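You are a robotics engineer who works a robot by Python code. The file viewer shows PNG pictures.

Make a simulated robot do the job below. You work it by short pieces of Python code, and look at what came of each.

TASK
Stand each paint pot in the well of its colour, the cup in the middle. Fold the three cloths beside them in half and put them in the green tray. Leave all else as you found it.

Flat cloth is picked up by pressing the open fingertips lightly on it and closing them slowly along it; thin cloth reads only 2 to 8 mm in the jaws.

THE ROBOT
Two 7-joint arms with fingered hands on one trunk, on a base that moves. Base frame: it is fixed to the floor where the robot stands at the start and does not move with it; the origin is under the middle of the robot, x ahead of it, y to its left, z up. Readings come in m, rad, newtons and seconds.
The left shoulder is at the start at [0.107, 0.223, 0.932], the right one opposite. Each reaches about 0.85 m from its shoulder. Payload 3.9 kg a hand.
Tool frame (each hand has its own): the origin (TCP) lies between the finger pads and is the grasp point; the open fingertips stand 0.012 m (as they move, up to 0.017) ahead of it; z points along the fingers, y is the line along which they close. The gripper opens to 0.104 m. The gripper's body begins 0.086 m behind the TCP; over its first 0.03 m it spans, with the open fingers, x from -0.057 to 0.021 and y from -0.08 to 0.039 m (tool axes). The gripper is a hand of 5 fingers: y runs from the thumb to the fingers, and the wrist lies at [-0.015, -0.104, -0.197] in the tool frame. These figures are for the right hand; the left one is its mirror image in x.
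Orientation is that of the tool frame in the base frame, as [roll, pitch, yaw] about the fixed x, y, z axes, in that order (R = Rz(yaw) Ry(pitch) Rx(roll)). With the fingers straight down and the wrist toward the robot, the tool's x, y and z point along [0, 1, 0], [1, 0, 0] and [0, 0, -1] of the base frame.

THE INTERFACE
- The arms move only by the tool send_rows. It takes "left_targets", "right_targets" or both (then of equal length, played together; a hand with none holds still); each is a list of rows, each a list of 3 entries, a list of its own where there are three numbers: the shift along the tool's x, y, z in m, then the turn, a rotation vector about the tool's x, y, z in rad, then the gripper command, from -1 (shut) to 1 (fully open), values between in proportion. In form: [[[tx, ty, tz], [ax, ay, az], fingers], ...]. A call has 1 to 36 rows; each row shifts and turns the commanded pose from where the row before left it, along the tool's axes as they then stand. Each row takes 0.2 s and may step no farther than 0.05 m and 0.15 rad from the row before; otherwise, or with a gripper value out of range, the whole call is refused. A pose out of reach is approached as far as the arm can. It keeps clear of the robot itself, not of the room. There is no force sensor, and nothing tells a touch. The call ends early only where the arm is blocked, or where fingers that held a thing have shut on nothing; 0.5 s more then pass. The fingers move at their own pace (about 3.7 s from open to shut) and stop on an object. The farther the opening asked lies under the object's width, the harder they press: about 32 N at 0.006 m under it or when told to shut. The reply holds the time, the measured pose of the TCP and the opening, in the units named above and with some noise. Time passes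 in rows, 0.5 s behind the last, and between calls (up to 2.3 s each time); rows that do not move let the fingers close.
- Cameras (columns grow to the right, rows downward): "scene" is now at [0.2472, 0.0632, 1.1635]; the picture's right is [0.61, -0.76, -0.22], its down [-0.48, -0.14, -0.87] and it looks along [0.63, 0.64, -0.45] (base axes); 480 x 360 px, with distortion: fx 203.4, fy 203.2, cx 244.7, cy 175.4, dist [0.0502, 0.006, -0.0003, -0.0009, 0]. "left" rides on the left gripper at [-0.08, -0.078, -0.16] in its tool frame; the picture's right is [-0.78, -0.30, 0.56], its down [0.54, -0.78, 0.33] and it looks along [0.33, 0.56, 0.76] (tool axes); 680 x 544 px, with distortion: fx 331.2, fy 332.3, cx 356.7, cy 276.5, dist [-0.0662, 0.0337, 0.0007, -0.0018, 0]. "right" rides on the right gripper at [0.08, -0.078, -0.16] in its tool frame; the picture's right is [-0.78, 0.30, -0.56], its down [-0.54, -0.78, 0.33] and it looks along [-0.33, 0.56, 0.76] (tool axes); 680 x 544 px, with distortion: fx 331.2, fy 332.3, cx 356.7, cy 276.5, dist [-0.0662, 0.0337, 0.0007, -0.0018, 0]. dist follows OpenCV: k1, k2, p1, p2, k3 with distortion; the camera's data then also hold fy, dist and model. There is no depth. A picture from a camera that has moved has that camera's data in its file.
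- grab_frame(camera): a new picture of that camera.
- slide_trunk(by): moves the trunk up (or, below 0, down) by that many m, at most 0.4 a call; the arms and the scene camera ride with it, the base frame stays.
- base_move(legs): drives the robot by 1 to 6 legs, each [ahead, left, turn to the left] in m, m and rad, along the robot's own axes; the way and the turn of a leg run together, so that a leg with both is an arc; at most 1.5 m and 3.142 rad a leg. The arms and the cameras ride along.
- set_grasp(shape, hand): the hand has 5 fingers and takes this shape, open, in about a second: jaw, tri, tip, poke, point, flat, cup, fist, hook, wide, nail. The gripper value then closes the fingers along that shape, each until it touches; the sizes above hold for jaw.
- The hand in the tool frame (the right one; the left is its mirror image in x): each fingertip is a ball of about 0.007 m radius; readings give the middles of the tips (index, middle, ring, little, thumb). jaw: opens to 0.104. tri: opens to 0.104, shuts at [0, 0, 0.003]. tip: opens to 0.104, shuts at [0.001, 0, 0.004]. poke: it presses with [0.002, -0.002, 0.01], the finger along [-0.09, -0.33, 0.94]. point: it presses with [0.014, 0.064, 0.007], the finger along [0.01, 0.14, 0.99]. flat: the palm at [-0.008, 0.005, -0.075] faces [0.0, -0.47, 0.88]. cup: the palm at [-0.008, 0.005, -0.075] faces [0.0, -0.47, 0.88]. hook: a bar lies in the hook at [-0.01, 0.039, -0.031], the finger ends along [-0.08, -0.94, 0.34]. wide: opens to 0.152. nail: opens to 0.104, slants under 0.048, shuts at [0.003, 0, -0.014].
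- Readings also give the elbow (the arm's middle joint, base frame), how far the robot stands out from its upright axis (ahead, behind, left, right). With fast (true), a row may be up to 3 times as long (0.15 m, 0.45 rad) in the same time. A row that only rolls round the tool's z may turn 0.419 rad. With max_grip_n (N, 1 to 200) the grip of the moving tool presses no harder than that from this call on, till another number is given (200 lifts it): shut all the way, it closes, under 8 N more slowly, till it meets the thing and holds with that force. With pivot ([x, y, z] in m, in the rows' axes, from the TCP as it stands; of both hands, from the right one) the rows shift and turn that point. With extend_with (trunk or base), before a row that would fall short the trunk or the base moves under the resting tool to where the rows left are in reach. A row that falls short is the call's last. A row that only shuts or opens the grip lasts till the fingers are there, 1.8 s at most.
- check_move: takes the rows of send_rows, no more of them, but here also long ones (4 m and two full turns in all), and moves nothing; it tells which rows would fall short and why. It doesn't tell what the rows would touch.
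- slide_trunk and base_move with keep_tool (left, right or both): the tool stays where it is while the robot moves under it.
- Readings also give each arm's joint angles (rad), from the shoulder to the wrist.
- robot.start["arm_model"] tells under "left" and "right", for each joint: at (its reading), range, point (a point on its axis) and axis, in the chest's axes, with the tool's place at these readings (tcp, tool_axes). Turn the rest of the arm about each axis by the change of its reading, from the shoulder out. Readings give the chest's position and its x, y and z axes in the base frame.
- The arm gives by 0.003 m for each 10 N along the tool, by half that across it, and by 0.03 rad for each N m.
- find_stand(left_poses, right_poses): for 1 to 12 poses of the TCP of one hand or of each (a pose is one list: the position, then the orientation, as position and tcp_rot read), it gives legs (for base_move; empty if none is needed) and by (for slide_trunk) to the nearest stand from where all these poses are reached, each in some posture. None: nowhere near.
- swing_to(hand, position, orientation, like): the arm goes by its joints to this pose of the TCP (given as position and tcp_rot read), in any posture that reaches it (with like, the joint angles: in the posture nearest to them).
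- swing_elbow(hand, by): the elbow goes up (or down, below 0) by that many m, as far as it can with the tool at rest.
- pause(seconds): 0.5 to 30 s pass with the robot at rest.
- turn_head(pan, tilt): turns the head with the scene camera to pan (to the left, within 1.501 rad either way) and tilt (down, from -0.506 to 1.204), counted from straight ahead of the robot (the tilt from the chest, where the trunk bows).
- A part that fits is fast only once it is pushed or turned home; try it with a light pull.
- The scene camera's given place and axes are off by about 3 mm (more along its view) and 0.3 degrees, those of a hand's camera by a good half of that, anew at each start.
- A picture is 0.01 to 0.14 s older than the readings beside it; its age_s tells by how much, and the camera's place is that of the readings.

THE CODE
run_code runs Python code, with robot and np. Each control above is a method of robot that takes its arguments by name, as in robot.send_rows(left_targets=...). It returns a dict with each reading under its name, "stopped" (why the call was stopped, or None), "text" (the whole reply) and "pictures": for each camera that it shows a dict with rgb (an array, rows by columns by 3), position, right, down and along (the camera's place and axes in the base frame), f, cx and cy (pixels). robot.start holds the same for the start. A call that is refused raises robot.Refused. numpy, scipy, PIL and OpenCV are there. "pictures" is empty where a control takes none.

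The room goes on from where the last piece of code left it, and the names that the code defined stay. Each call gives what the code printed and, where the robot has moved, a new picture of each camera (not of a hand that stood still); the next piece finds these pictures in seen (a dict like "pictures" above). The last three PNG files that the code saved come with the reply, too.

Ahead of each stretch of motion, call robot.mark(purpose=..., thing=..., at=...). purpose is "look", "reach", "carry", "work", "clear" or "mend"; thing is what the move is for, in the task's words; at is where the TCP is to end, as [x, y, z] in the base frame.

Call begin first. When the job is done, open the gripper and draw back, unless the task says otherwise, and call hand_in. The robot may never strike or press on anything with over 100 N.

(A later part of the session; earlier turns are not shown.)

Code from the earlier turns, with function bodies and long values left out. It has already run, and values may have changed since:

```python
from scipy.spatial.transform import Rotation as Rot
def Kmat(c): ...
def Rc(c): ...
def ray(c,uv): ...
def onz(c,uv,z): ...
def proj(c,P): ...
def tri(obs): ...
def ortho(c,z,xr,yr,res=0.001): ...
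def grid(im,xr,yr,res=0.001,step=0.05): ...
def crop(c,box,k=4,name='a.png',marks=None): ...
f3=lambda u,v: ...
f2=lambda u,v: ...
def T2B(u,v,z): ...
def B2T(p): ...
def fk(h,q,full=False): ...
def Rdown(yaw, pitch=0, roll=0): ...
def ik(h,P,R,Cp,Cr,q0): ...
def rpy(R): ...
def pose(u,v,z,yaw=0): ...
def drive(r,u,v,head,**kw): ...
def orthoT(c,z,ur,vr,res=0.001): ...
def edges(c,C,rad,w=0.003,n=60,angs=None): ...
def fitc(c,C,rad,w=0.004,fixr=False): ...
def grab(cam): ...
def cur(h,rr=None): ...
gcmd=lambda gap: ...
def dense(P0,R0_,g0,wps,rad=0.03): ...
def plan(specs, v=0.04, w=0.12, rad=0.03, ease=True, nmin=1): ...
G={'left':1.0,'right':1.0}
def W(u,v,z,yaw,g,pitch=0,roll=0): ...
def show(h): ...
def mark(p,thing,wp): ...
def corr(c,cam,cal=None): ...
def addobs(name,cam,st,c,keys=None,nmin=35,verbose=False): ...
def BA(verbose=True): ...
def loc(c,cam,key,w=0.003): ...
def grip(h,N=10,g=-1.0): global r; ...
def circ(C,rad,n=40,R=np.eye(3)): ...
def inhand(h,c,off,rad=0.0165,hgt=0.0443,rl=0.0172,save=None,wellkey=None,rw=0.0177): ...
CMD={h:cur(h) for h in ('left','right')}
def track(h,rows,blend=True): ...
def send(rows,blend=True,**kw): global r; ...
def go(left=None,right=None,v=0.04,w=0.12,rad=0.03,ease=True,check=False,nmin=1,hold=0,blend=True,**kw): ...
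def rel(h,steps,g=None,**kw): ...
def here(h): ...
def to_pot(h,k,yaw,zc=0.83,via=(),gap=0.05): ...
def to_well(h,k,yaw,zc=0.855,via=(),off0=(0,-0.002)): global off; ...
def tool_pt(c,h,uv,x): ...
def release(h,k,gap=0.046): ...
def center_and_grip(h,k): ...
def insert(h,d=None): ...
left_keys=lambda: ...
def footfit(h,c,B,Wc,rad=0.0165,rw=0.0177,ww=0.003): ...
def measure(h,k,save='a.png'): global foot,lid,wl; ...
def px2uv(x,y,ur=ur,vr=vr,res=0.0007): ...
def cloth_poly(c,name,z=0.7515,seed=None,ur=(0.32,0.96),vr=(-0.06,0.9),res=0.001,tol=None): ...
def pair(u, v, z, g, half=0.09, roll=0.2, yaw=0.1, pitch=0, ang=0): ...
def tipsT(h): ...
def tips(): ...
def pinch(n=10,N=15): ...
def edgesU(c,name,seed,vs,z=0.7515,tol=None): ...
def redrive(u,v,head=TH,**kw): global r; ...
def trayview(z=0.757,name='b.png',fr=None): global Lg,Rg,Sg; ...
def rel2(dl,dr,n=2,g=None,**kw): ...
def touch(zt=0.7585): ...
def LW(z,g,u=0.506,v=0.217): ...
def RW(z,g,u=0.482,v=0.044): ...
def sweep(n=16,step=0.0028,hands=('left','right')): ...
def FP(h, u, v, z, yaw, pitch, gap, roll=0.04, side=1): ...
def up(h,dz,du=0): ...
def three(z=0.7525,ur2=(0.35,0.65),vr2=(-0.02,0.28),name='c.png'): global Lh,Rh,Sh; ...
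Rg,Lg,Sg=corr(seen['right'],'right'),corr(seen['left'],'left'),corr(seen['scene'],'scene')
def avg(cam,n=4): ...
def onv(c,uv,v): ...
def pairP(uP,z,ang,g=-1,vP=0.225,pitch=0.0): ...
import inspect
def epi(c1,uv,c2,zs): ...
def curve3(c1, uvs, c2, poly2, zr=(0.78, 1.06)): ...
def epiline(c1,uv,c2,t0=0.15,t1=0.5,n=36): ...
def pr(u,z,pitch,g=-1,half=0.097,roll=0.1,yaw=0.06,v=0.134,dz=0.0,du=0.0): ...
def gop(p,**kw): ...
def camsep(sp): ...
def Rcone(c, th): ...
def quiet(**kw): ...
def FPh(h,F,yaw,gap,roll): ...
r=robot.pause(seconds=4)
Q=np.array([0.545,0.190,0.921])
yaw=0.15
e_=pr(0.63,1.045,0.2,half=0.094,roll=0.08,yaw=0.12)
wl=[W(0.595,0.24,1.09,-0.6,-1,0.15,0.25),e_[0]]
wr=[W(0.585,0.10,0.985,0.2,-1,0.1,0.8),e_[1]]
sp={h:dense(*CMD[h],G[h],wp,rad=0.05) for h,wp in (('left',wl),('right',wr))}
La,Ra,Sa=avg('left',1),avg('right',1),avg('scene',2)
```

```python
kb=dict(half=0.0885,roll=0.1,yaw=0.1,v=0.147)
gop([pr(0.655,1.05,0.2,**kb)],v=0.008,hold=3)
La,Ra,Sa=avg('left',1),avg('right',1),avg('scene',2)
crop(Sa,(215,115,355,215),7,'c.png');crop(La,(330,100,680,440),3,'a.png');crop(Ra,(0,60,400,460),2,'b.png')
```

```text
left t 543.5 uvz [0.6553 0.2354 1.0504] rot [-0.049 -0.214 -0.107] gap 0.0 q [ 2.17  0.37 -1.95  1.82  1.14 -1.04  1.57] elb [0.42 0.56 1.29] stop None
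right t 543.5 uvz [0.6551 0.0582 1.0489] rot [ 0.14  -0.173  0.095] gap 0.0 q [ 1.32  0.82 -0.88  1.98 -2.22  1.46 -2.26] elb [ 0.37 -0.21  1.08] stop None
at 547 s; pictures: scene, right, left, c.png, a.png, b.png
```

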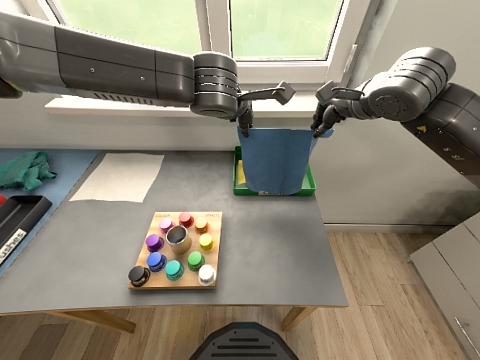

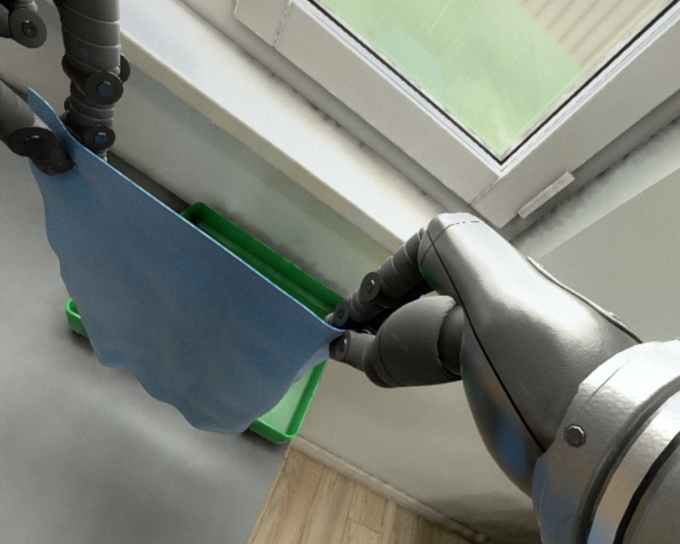

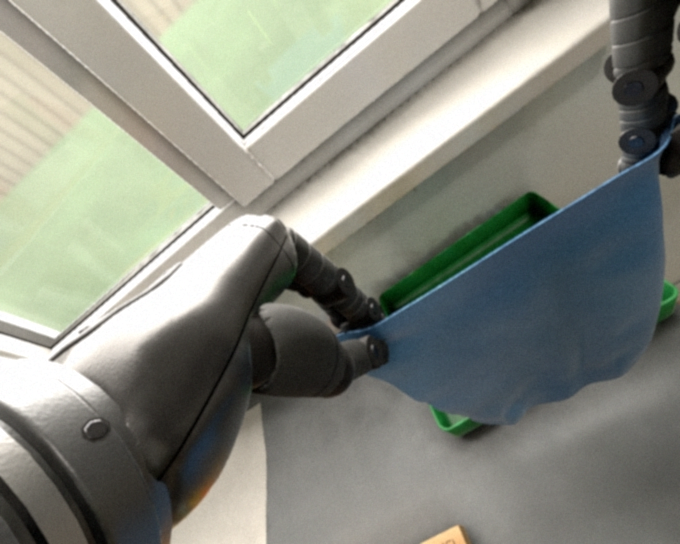

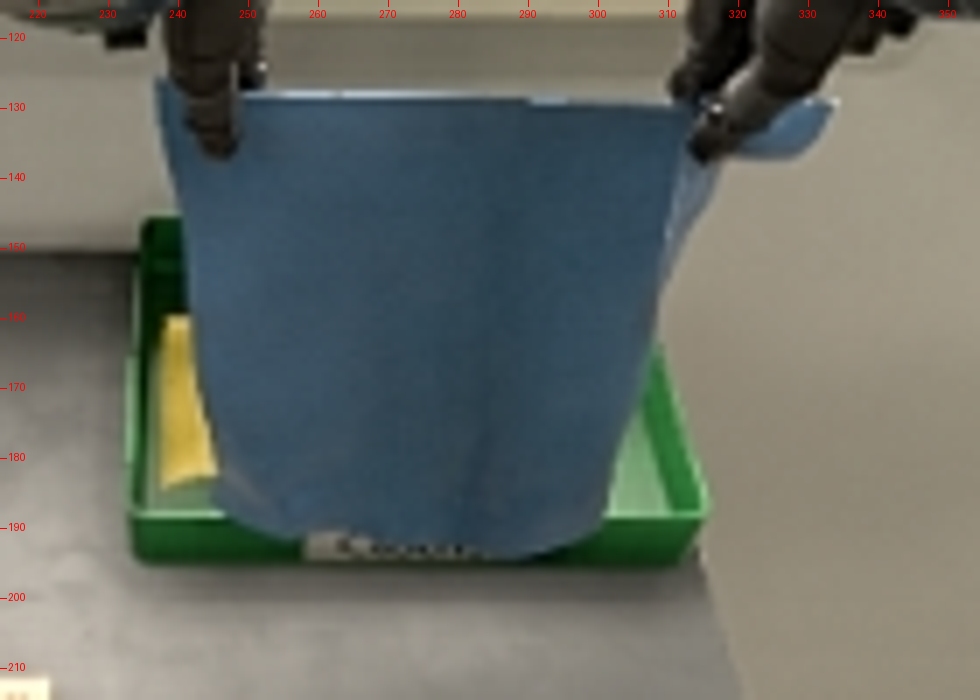

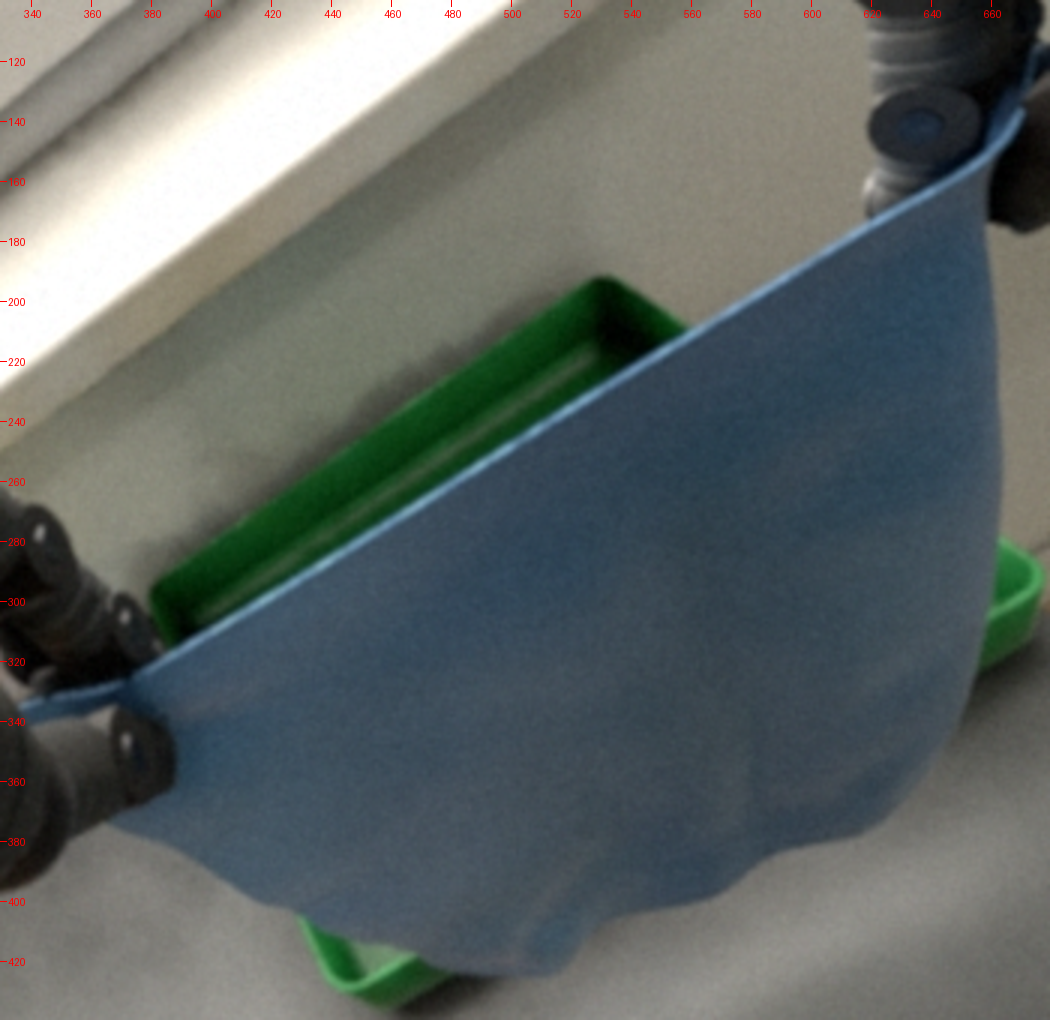

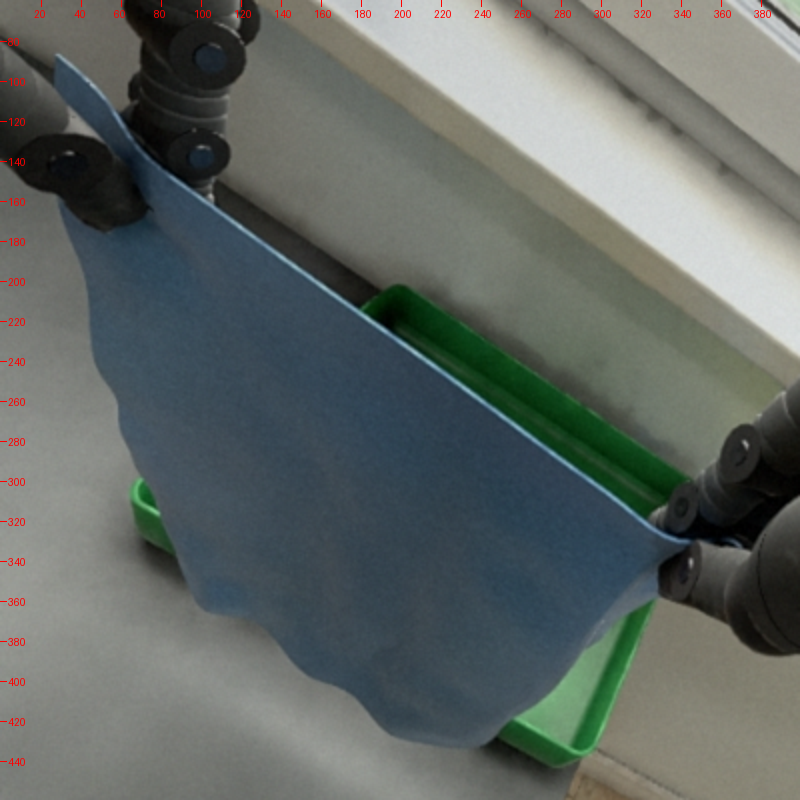

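```python
kb=dict(half=0.0895,roll=0.1,yaw=0.12,v=0.147)
p=[pr(0.80,1.055,0.3,**kb),pr(0.836,1.02,0.3,**kb),pr(0.833,0.985,0.3,**kb)]
p1=[pr(0.795,0.96,0.25,**kb),pr(0.70,0.88,0.1,**kb)]
p2=[pr(0.745,0.87,0.1,**kb),pr(0.785,0.835,0.05,**kb),pr(0.802,0.795,0.0,**kb)]
print(gop(p+p1+p2,v=0.025,check=True))
mark('work','blue cloth',p1[-1][0])
gop(p+p1,v=0.013,rad=0.02)
trayview(0.763)
crop(Sg,(215,110,355,210),7,'c.png')
```

```text
23 every row is in reach
left 
True
left t 558.4 uvz [0.7005 0.2361 0.8791] rot [-0.075 -0.117 -0.12 ] gap 0.0 q [ 1.82  0.28 -2.06  1.57  0.92 -0.85  1.59] elb [0.46 0.54 1.19] stop None
right t 558.4 uvz [0.7001 0.058  0.8797] rot [ 0.121 -0.082  0.117] gap 0.0 q [ 1.07  0.76 -1.02  1.74 -2.39  1.14 -2.34] elb [ 0.36 -0.2   1.01] stop None
at 559 s; pictures: scene, right, left, b.png, c.png
```

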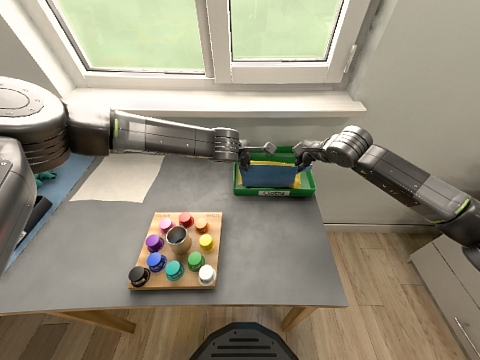

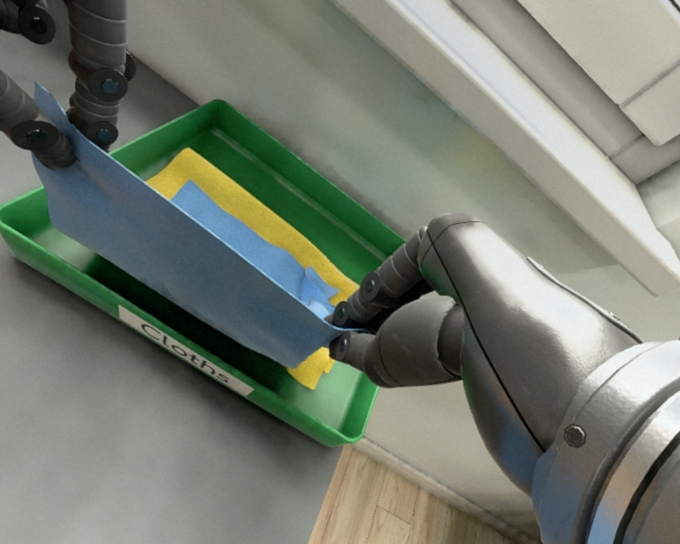

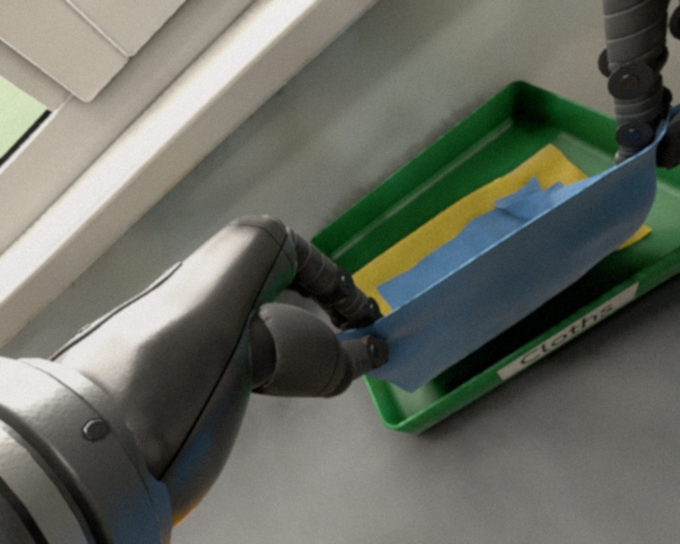

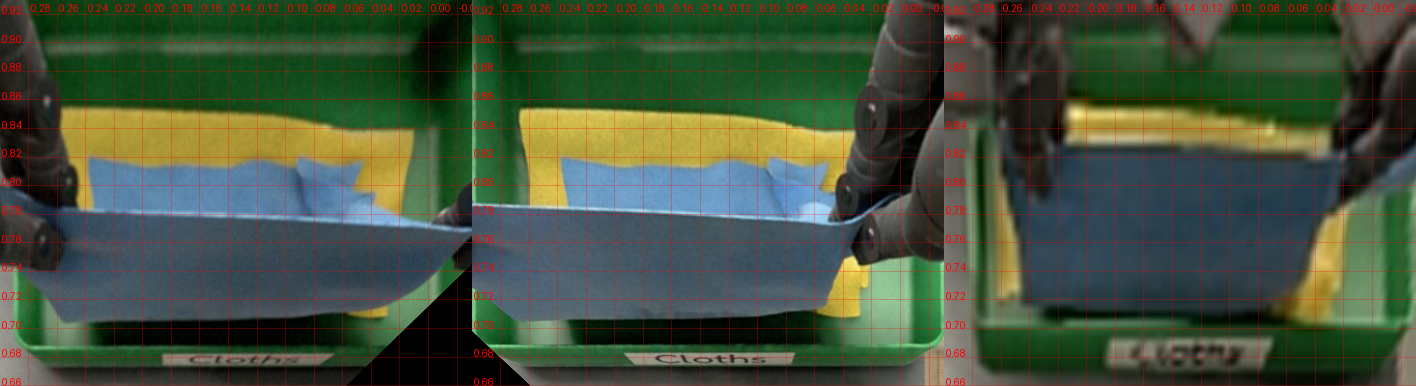

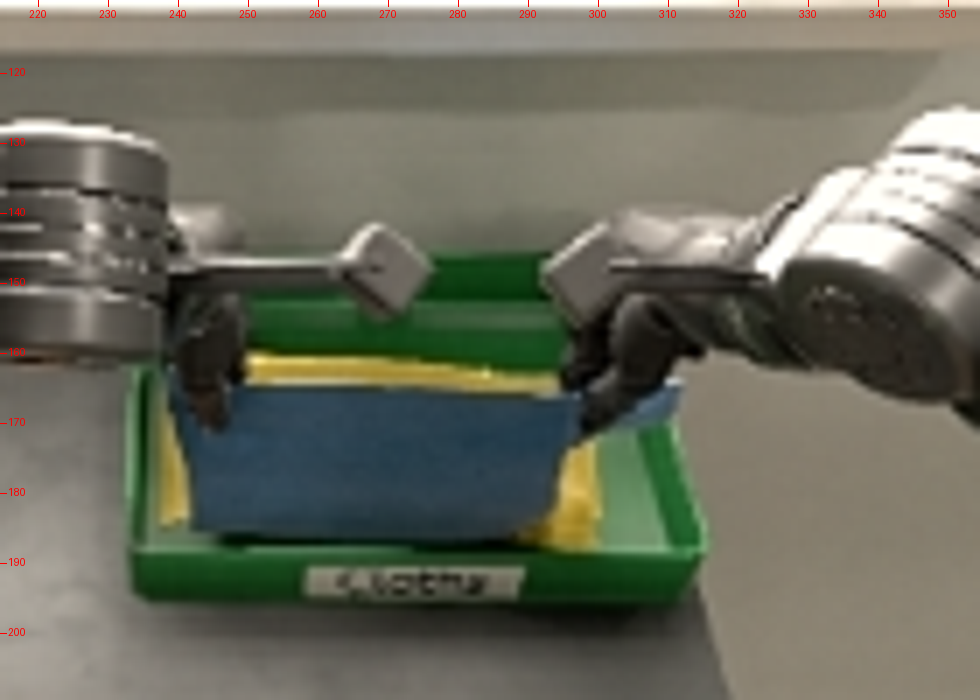

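```python
mark('mend','blue cloth',CMD['right'][0]+T2B(0,-0.014,0))
rel('right',[(0,0,0)]*3+[(0,-0.0035,0)]*4,max_grip_n=2)
show('left');print(r['right_fingertips'],r['left_fingertips'])
La,Ra,Sa=avg('left',1),avg('right',1),avg('scene',2)
crop(Sa,(215,130,335,200),8,'c.png');crop(La,(560,40,680,220),5,'a.png');crop(Ra,(260,260,420,400),6,'b.png')
```

```text
right t 560.8 uvz [0.6998 0.0452 0.8791] rot [ 0.124 -0.081  0.119] gap 0.0 q [ 1.05  0.78 -0.99  1.73 -2.37  1.12 -2.38] elb [ 0.36 -0.2   1.01] stop None
left t 560.8 uvz [0.7    0.2351 0.8802] rot [-0.077 -0.118 -0.119] gap 0.0 q [ 1.82  0.28 -2.06  1.57  0.92 -0.85  1.59] elb [0.46 0.54 1.19] stop None
[[0.0089, 0.0026, 0.0039], [-0.0086, 0.0011, 0.0036], [-0.025, -0.0055, -0.0601], [-0.0365, -0.0067, -0.0657], [0.0016, -0.0102, 0.0051]] [[-0.0084, 0.0036, 0.0056], [0.0057, 0.0049, 0.0043], [0.0251, -0.0048, -0.0652], [0.037, -0.0055, -0.071], [-0.0005, -0.0076, 0.0033]]
at 562 s; pictures: scene, right, c.png, a.png, b.png
```

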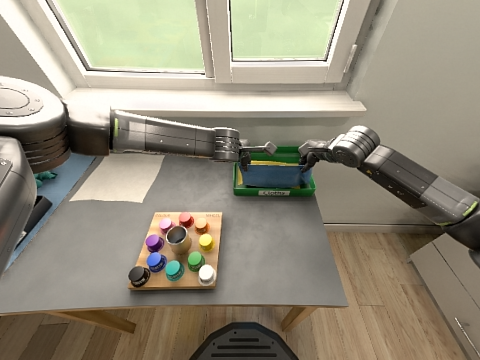

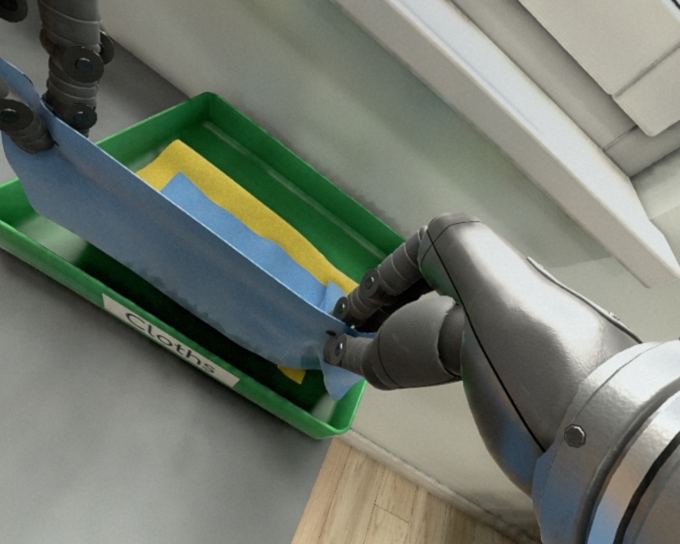

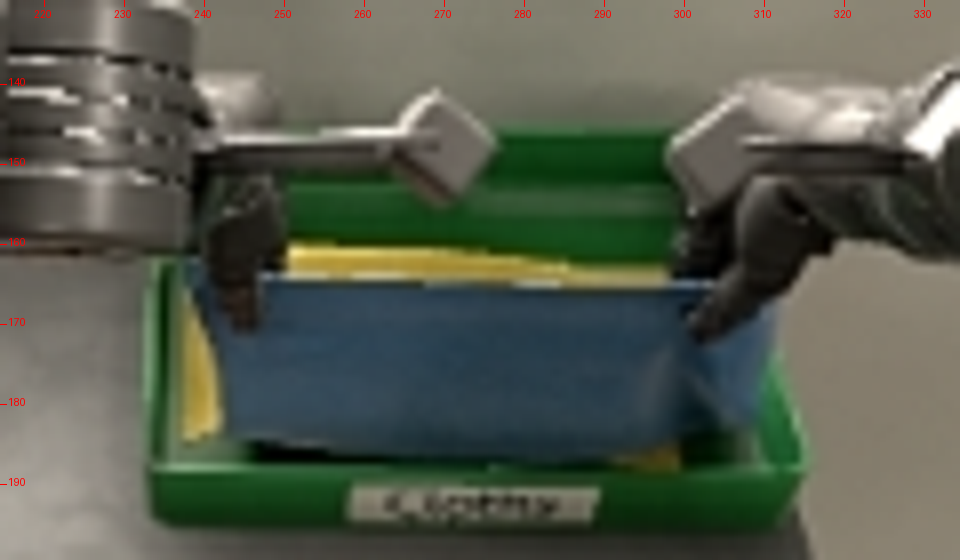

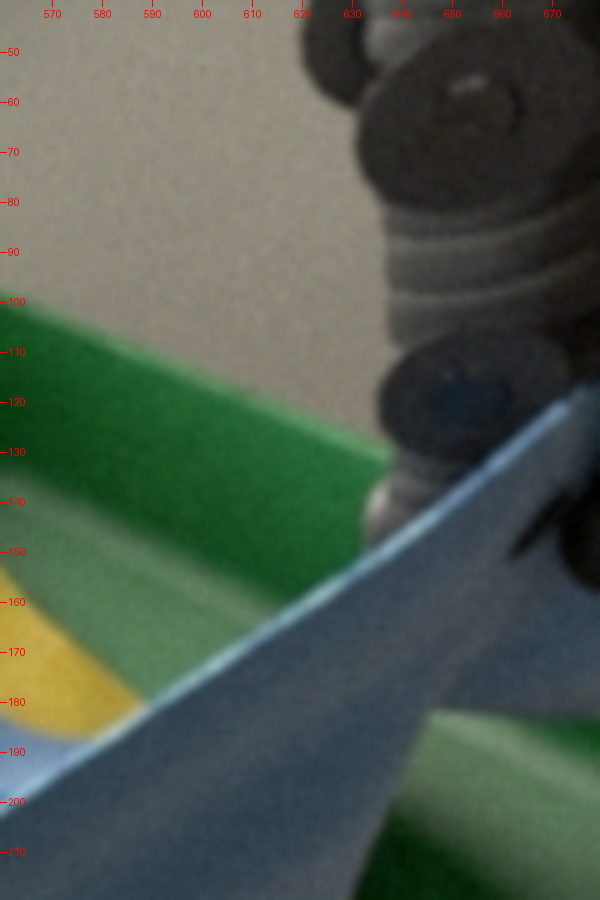

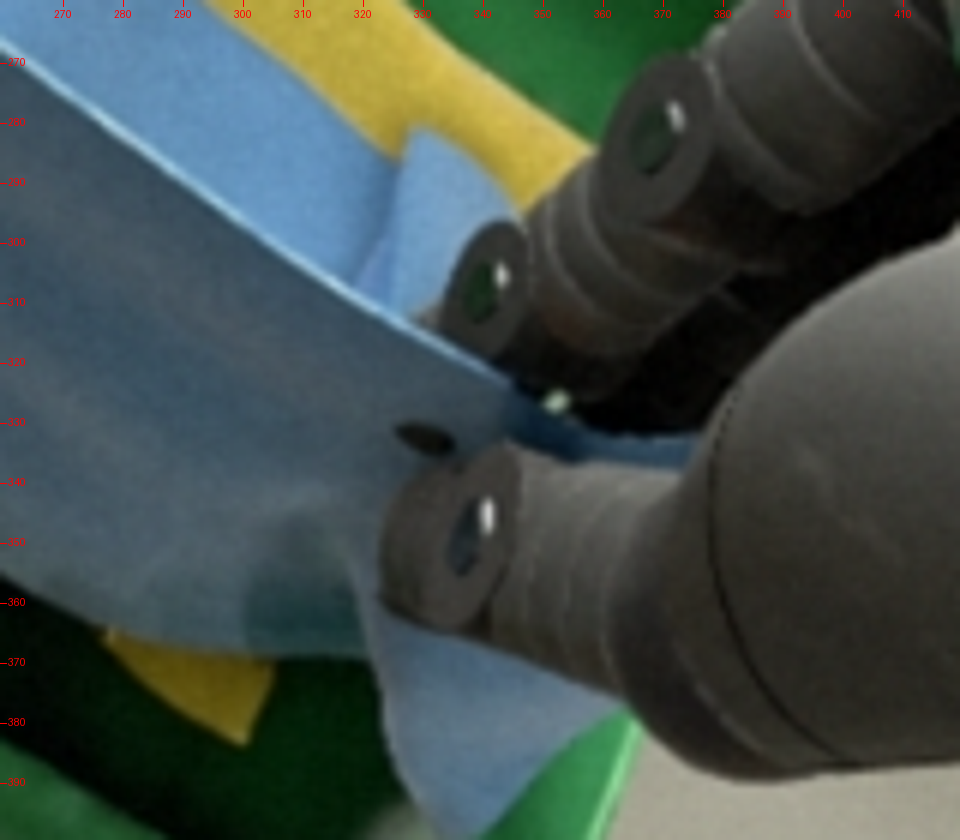

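```python
rel('right',[(0,-0.0035,0)]*2+[(0,0,0)],max_grip_n=2)
show('left');print(np.linalg.norm(cur('left')[0]-cur('right')[0]))
kb=dict(half=0.0965,roll=0.08,yaw=0.1,v=0.137)
p=[pr(0.745,0.95,0.15,**kb),pr(0.78,1.02,0.25,**kb)]
mark('mend','blue cloth',p[-1][0])
gop(p,v=0.016,rad=0.04,hold=4,max_grip_n=20)
La,Ra,Sa=avg('left',1),avg('right',1),avg('scene',2)
crop(Sa,(215,100,345,200),7,'c.png')
```

```text
right t 563.1 uvz [0.6998 0.0395 0.8793] rot [ 0.124 -0.081  0.121] gap 0.0 q [ 1.05  0.79 -0.99  1.73 -2.36  1.11 -2.39] elb [ 0.35 -0.21  1.01] stop None
left t 563.1 uvz [0.6997 0.234  0.8805] rot [-0.08  -0.118 -0.121] gap 0.0 q [ 1.82  0.28 -2.05  1.57  0.92 -0.85  1.59] elb [0.46 0.54 1.19] stop None
0.19448866290866412
left t 566.4 uvz [0.78   0.2326 1.0199] rot [-0.026 -0.263 -0.101] gap 0.0 q [ 1.99  0.23 -1.97  1.33  1.12 -0.85  1.33] elb [0.45 0.52 1.24] stop None
right t 566.4 uvz [0.7803 0.0412 1.0193] rot [ 0.13  -0.229  0.101] gap 0.0 q [ 1.34  0.66 -0.95  1.5  -2.3   1.18 -2.52] elb [ 0.41 -0.17  1.07] stop None
at 569 s; pictures: scene, right, left, c.png
```

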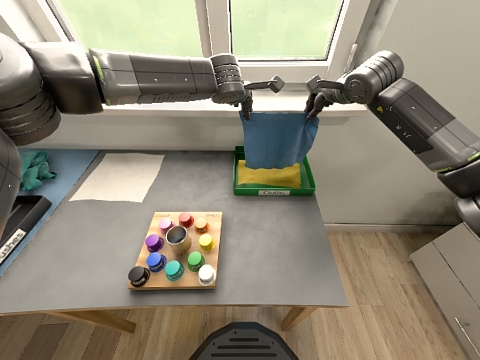

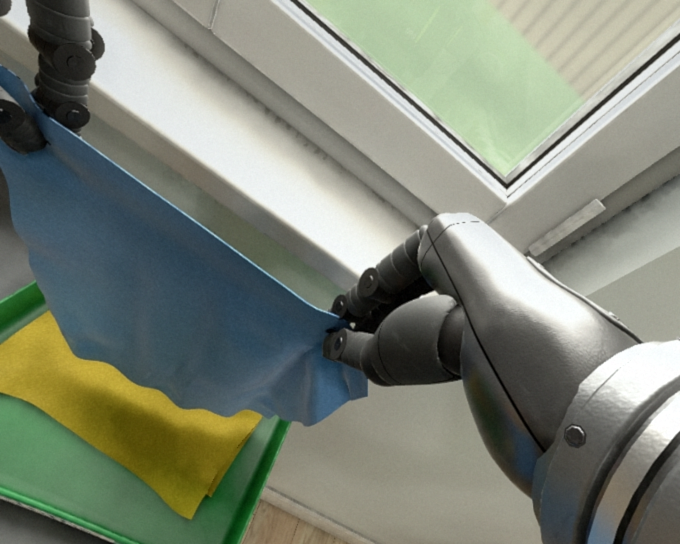

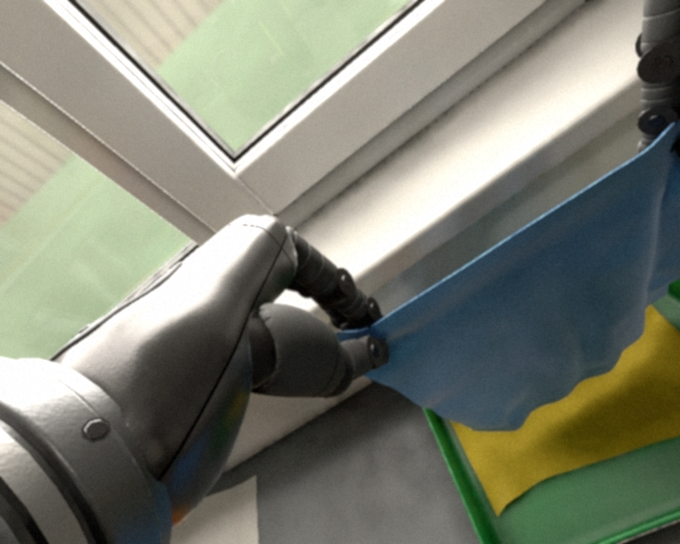

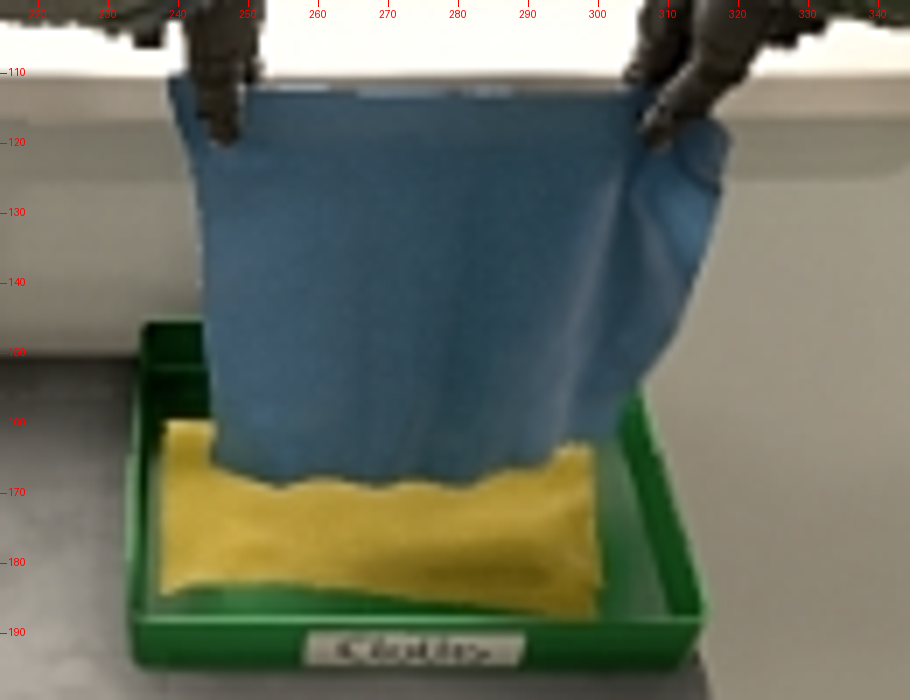

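```python
kb=dict(half=0.095,roll=0.08,yaw=0.1,v=0.14)
p=[pr(0.843,1.012,0.35,**kb),pr(0.843,0.983,0.35,**kb),pr(0.805,0.96,0.28,**kb),pr(0.698,0.884,0.1,**kb)]
mark('work','blue cloth',p[-1][0])
gop(p,v=0.011,rad=0.018)
trayview(0.763)
crop(Sg,(215,130,335,200),8,'c.png')
```

```text
left t 574.6 uvz [0.6981 0.2346 0.8846] rot [-0.053 -0.118 -0.1  ] gap 0.0 q [ 1.83  0.27 -2.05  1.58  0.92 -0.9   1.61] elb [0.46 0.53 1.19] stop None
right t 574.6 uvz [0.6982 0.0459 0.8841] rot [ 0.103 -0.082  0.103] gap 0.0 q [ 1.07  0.78 -1.    1.75 -2.39  1.17 -2.35] elb [ 0.36 -0.2   1.01] stop None
at 575 s; pictures: scene, right, left, b.png, c.png
```

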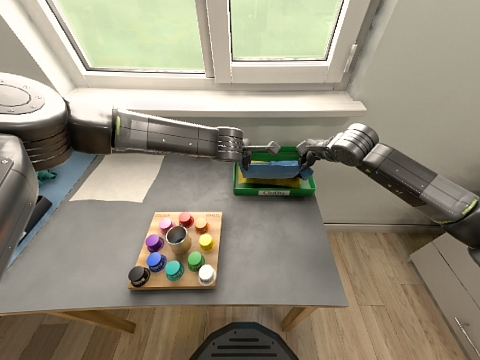

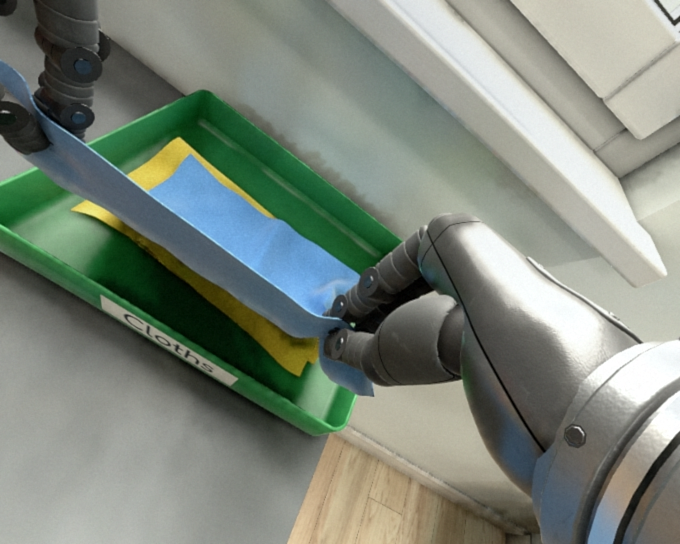

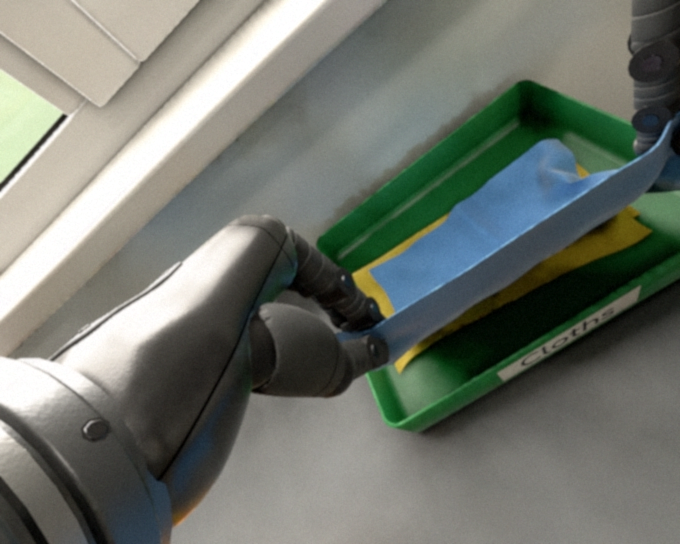

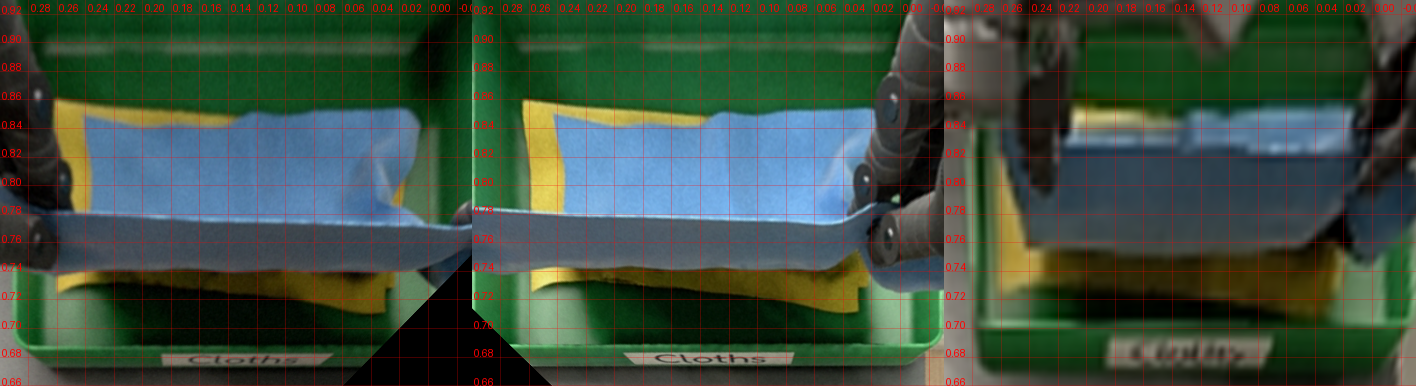

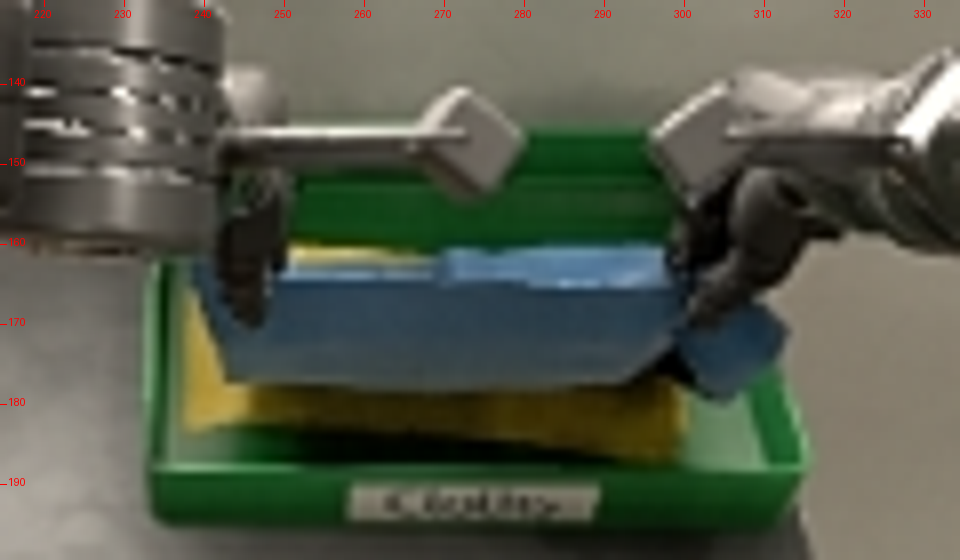

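```python
La,Ra=avg('left',3),avg('right',3)
crop(La,(490,90,680,270),5,'a.png');crop(Ra,(250,240,420,420),5,'b.png')
```

```text
at 575 s; pictures: a.png, b.png
```

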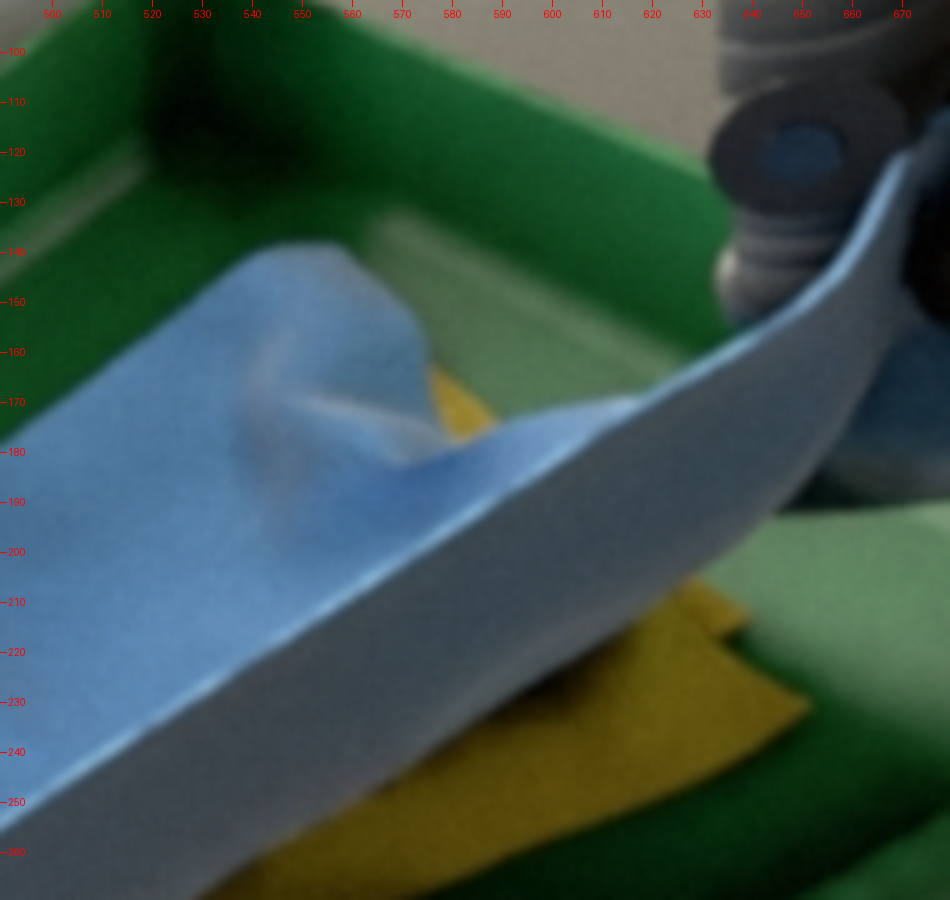

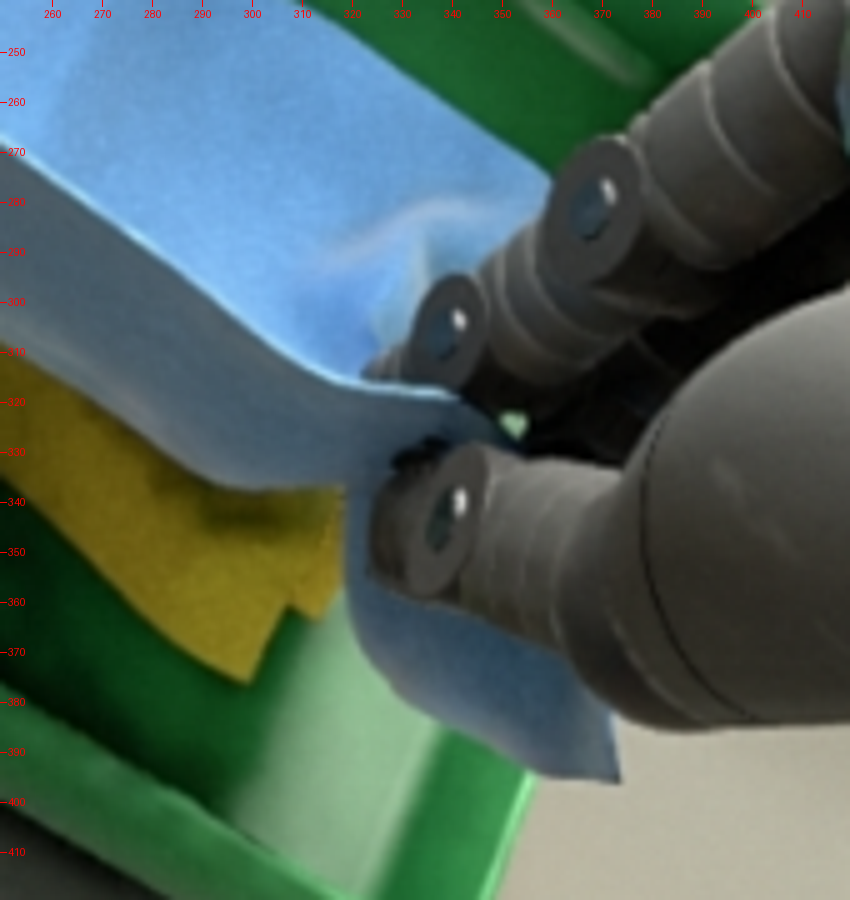

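```python
kb=dict(half=0.096,roll=0.07,yaw=0.1)
p2=[pr(0.75,0.876,0.1,v=0.137,**kb),pr(0.798,0.838,0.03,v=0.134,**kb),pr(0.817,0.793,-0.08,v=0.133,**kb)]
mark('work','blue cloth',p2[-1][0])
gop(p2,v=0.012,rad=0.025)
trayview(0.767)
La,Ra=avg('left',1),avg('right',1)
```

```text
left t 578.6 uvz [0.818  0.2283 0.7921] rot [-0.086  0.064 -0.099] gap 0.0 q [ 1.42 -0.24 -1.8   0.17  1.55 -0.78  0.42] elb [0.45 0.37 1.07] stop None
right t 578.6 uvz [0.8166 0.0388 0.7921] rot [0.054 0.09  0.102] gap 0.0 q [ 1.23  0.36 -1.07  0.78 -2.18  0.96 -2.85] elb [ 0.44 -0.08  1.02] stop None
at 579 s; pictures: scene, right, left, b.png
```

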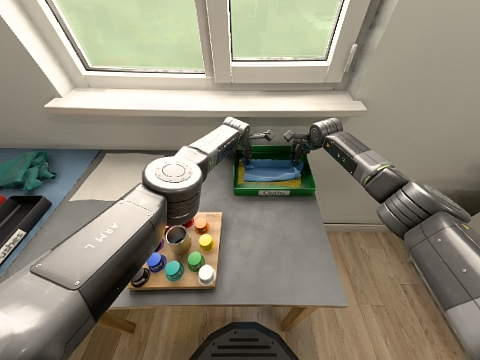

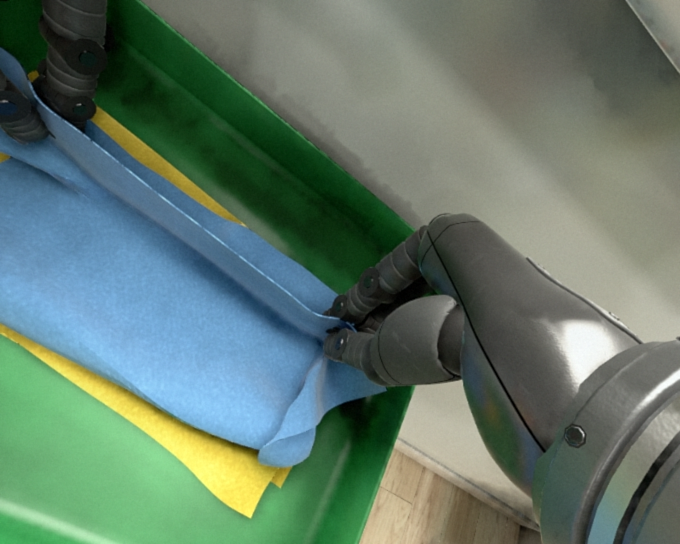

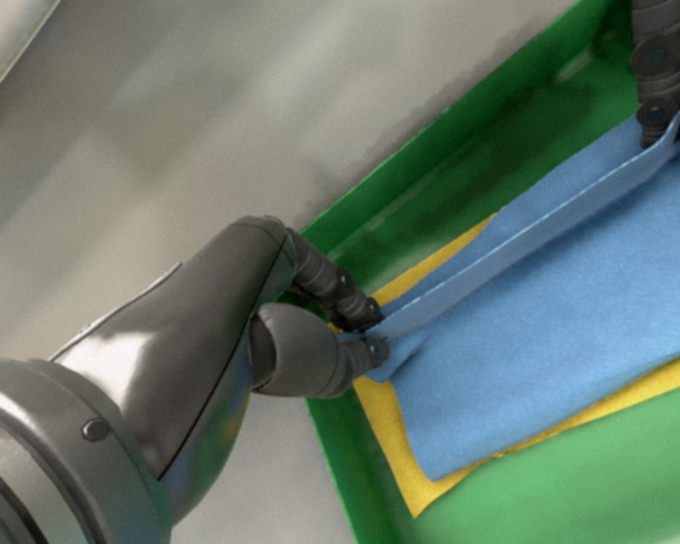

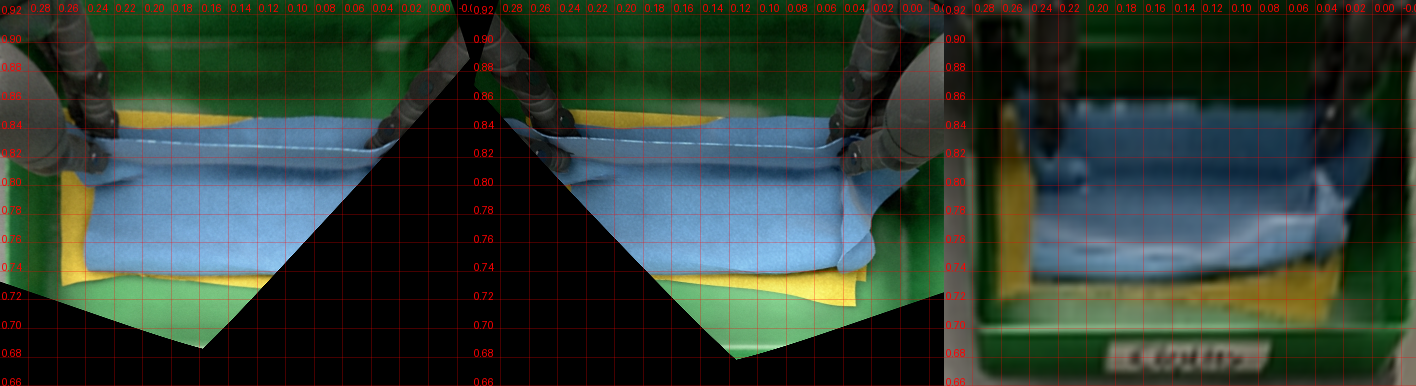

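```python
kb=dict(half=0.096,roll=0.07,yaw=0.1,v=0.133)
g=gcmd(0.034)
mark('clear','blue cloth',pr(0.74,0.92,0.2)[0])
gop([pr(0.830,0.796,0.05,g=g,**kb)],v=0.003,w=0.03,hold=2)
gop([pr(0.828,0.84,0.15,g=g,**kb),pr(0.745,0.92,0.2,g=gcmd(0.04),**kb)],v=0.016,rad=0.03)
trayview(0.767)
La,Ra=avg('left',2),avg('right',2)
```

```text
left t 581.2 uvz [0.8301 0.2293 0.7961] rot [-0.053 -0.061 -0.099] gap 0.033 q [ 1.42 -0.08 -1.74  0.5   1.18 -0.7   0.75] elb [0.46 0.42 1.07] stop None
right t 581.2 uvz [0.8292 0.0358 0.7967] rot [ 0.08  -0.029  0.102] gap 0.034 q [ 1.19  0.4  -1.07  0.87 -2.24  0.85 -2.79] elb [ 0.43 -0.1   1.01] stop None
left t 584.2 uvz [0.7445 0.2302 0.921 ] rot [-0.02  -0.21  -0.102] gap 0.039 q [ 1.65  0.3  -1.72  1.46  0.78 -1.04  1.36] elb [0.46 0.54 1.14] stop None
right t 584.2 uvz [0.7445 0.0357 0.9208] rot [ 0.108 -0.176  0.094] gap 0.0387 q [ 1.15  0.74 -0.99  1.64 -2.4   1.11 -2.42] elb [ 0.38 -0.19  1.03] stop None
at 584 s; pictures: scene, right, left, b.png
```

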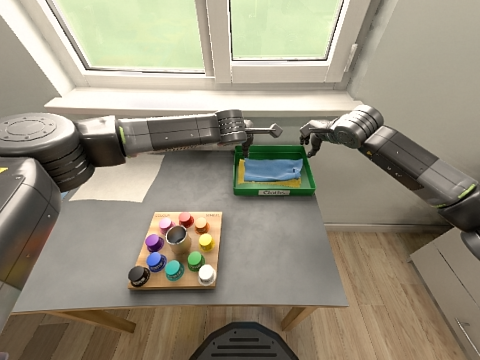

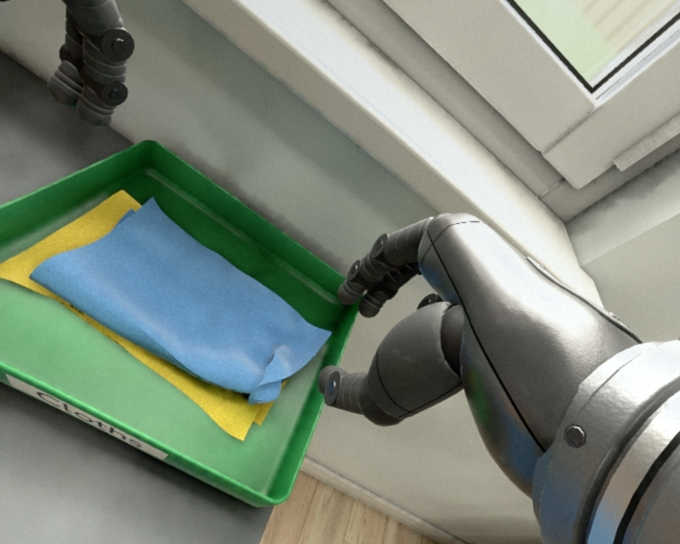

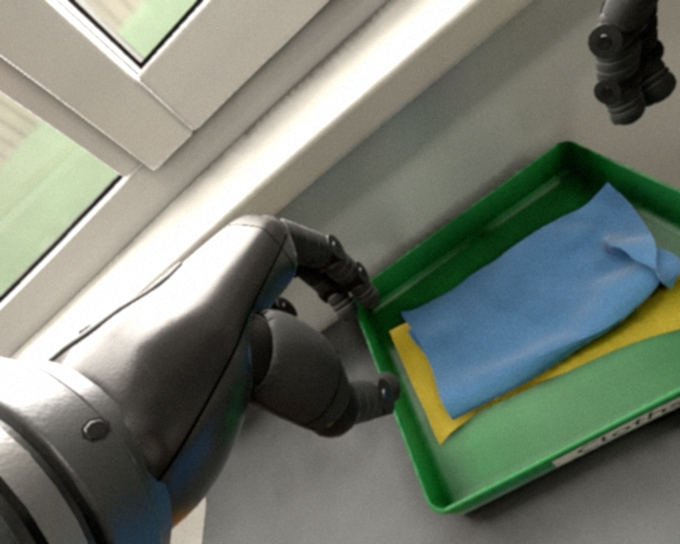

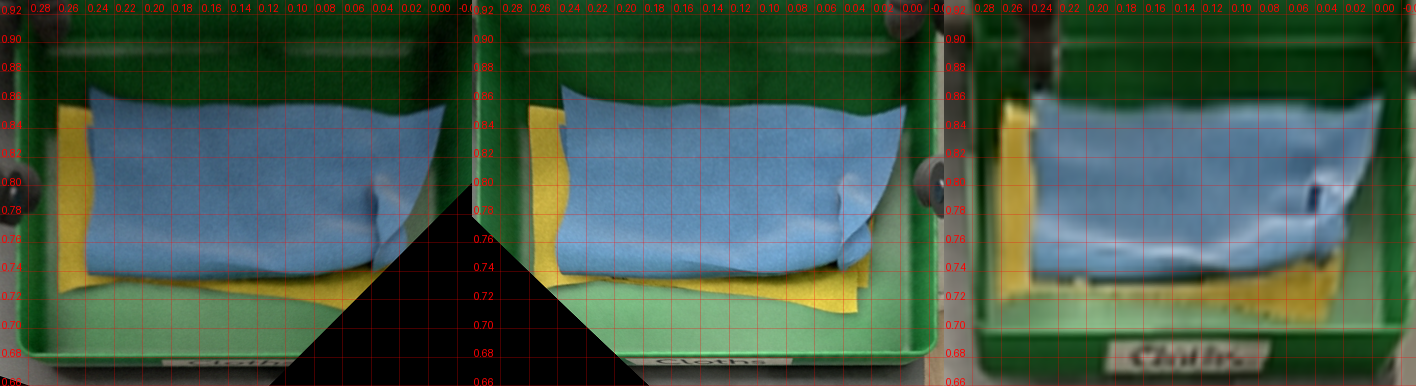

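```python
Sa=avg('scene',6)
ur=(0.30,0.96);vr=(0.25,1.15)
grid(orthoT(Sa,0.7515,ur,vr,0.001),ur,vr,0.001,0.05).save('c.png')
def pose6(w): return [[float(a) for a in w[0]],[float(a) for a in Rot.from_matrix(w[1]).as_euler('xyz')]]
L_=[W(0.805,0.812,0.765,-0.1,0,0.14,-0.05),W(0.79,0.812,0.762,-0.1,0,0,-0.05)]
R_=[W(0.805,0.62,0.765,0.1,0,0.14,0.05),W(0.79,0.62,0.762,0.1,0,0,0.05)]
try:
    f=robot.find_stand(left_poses=[sum(pose6(w),[]) for w in L_],right_poses=[sum(pose6(w),[]) for w in R_]);print(f['text'])
except Exception as e: print(e)
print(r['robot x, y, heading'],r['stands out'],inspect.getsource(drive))
```

```text
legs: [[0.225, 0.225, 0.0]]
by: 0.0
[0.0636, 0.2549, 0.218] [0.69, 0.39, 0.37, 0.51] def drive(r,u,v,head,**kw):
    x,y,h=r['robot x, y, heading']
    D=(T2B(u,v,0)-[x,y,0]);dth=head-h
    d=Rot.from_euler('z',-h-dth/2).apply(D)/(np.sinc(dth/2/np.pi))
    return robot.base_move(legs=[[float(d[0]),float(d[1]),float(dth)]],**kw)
at 584 s; pictures: scene, c.png
```

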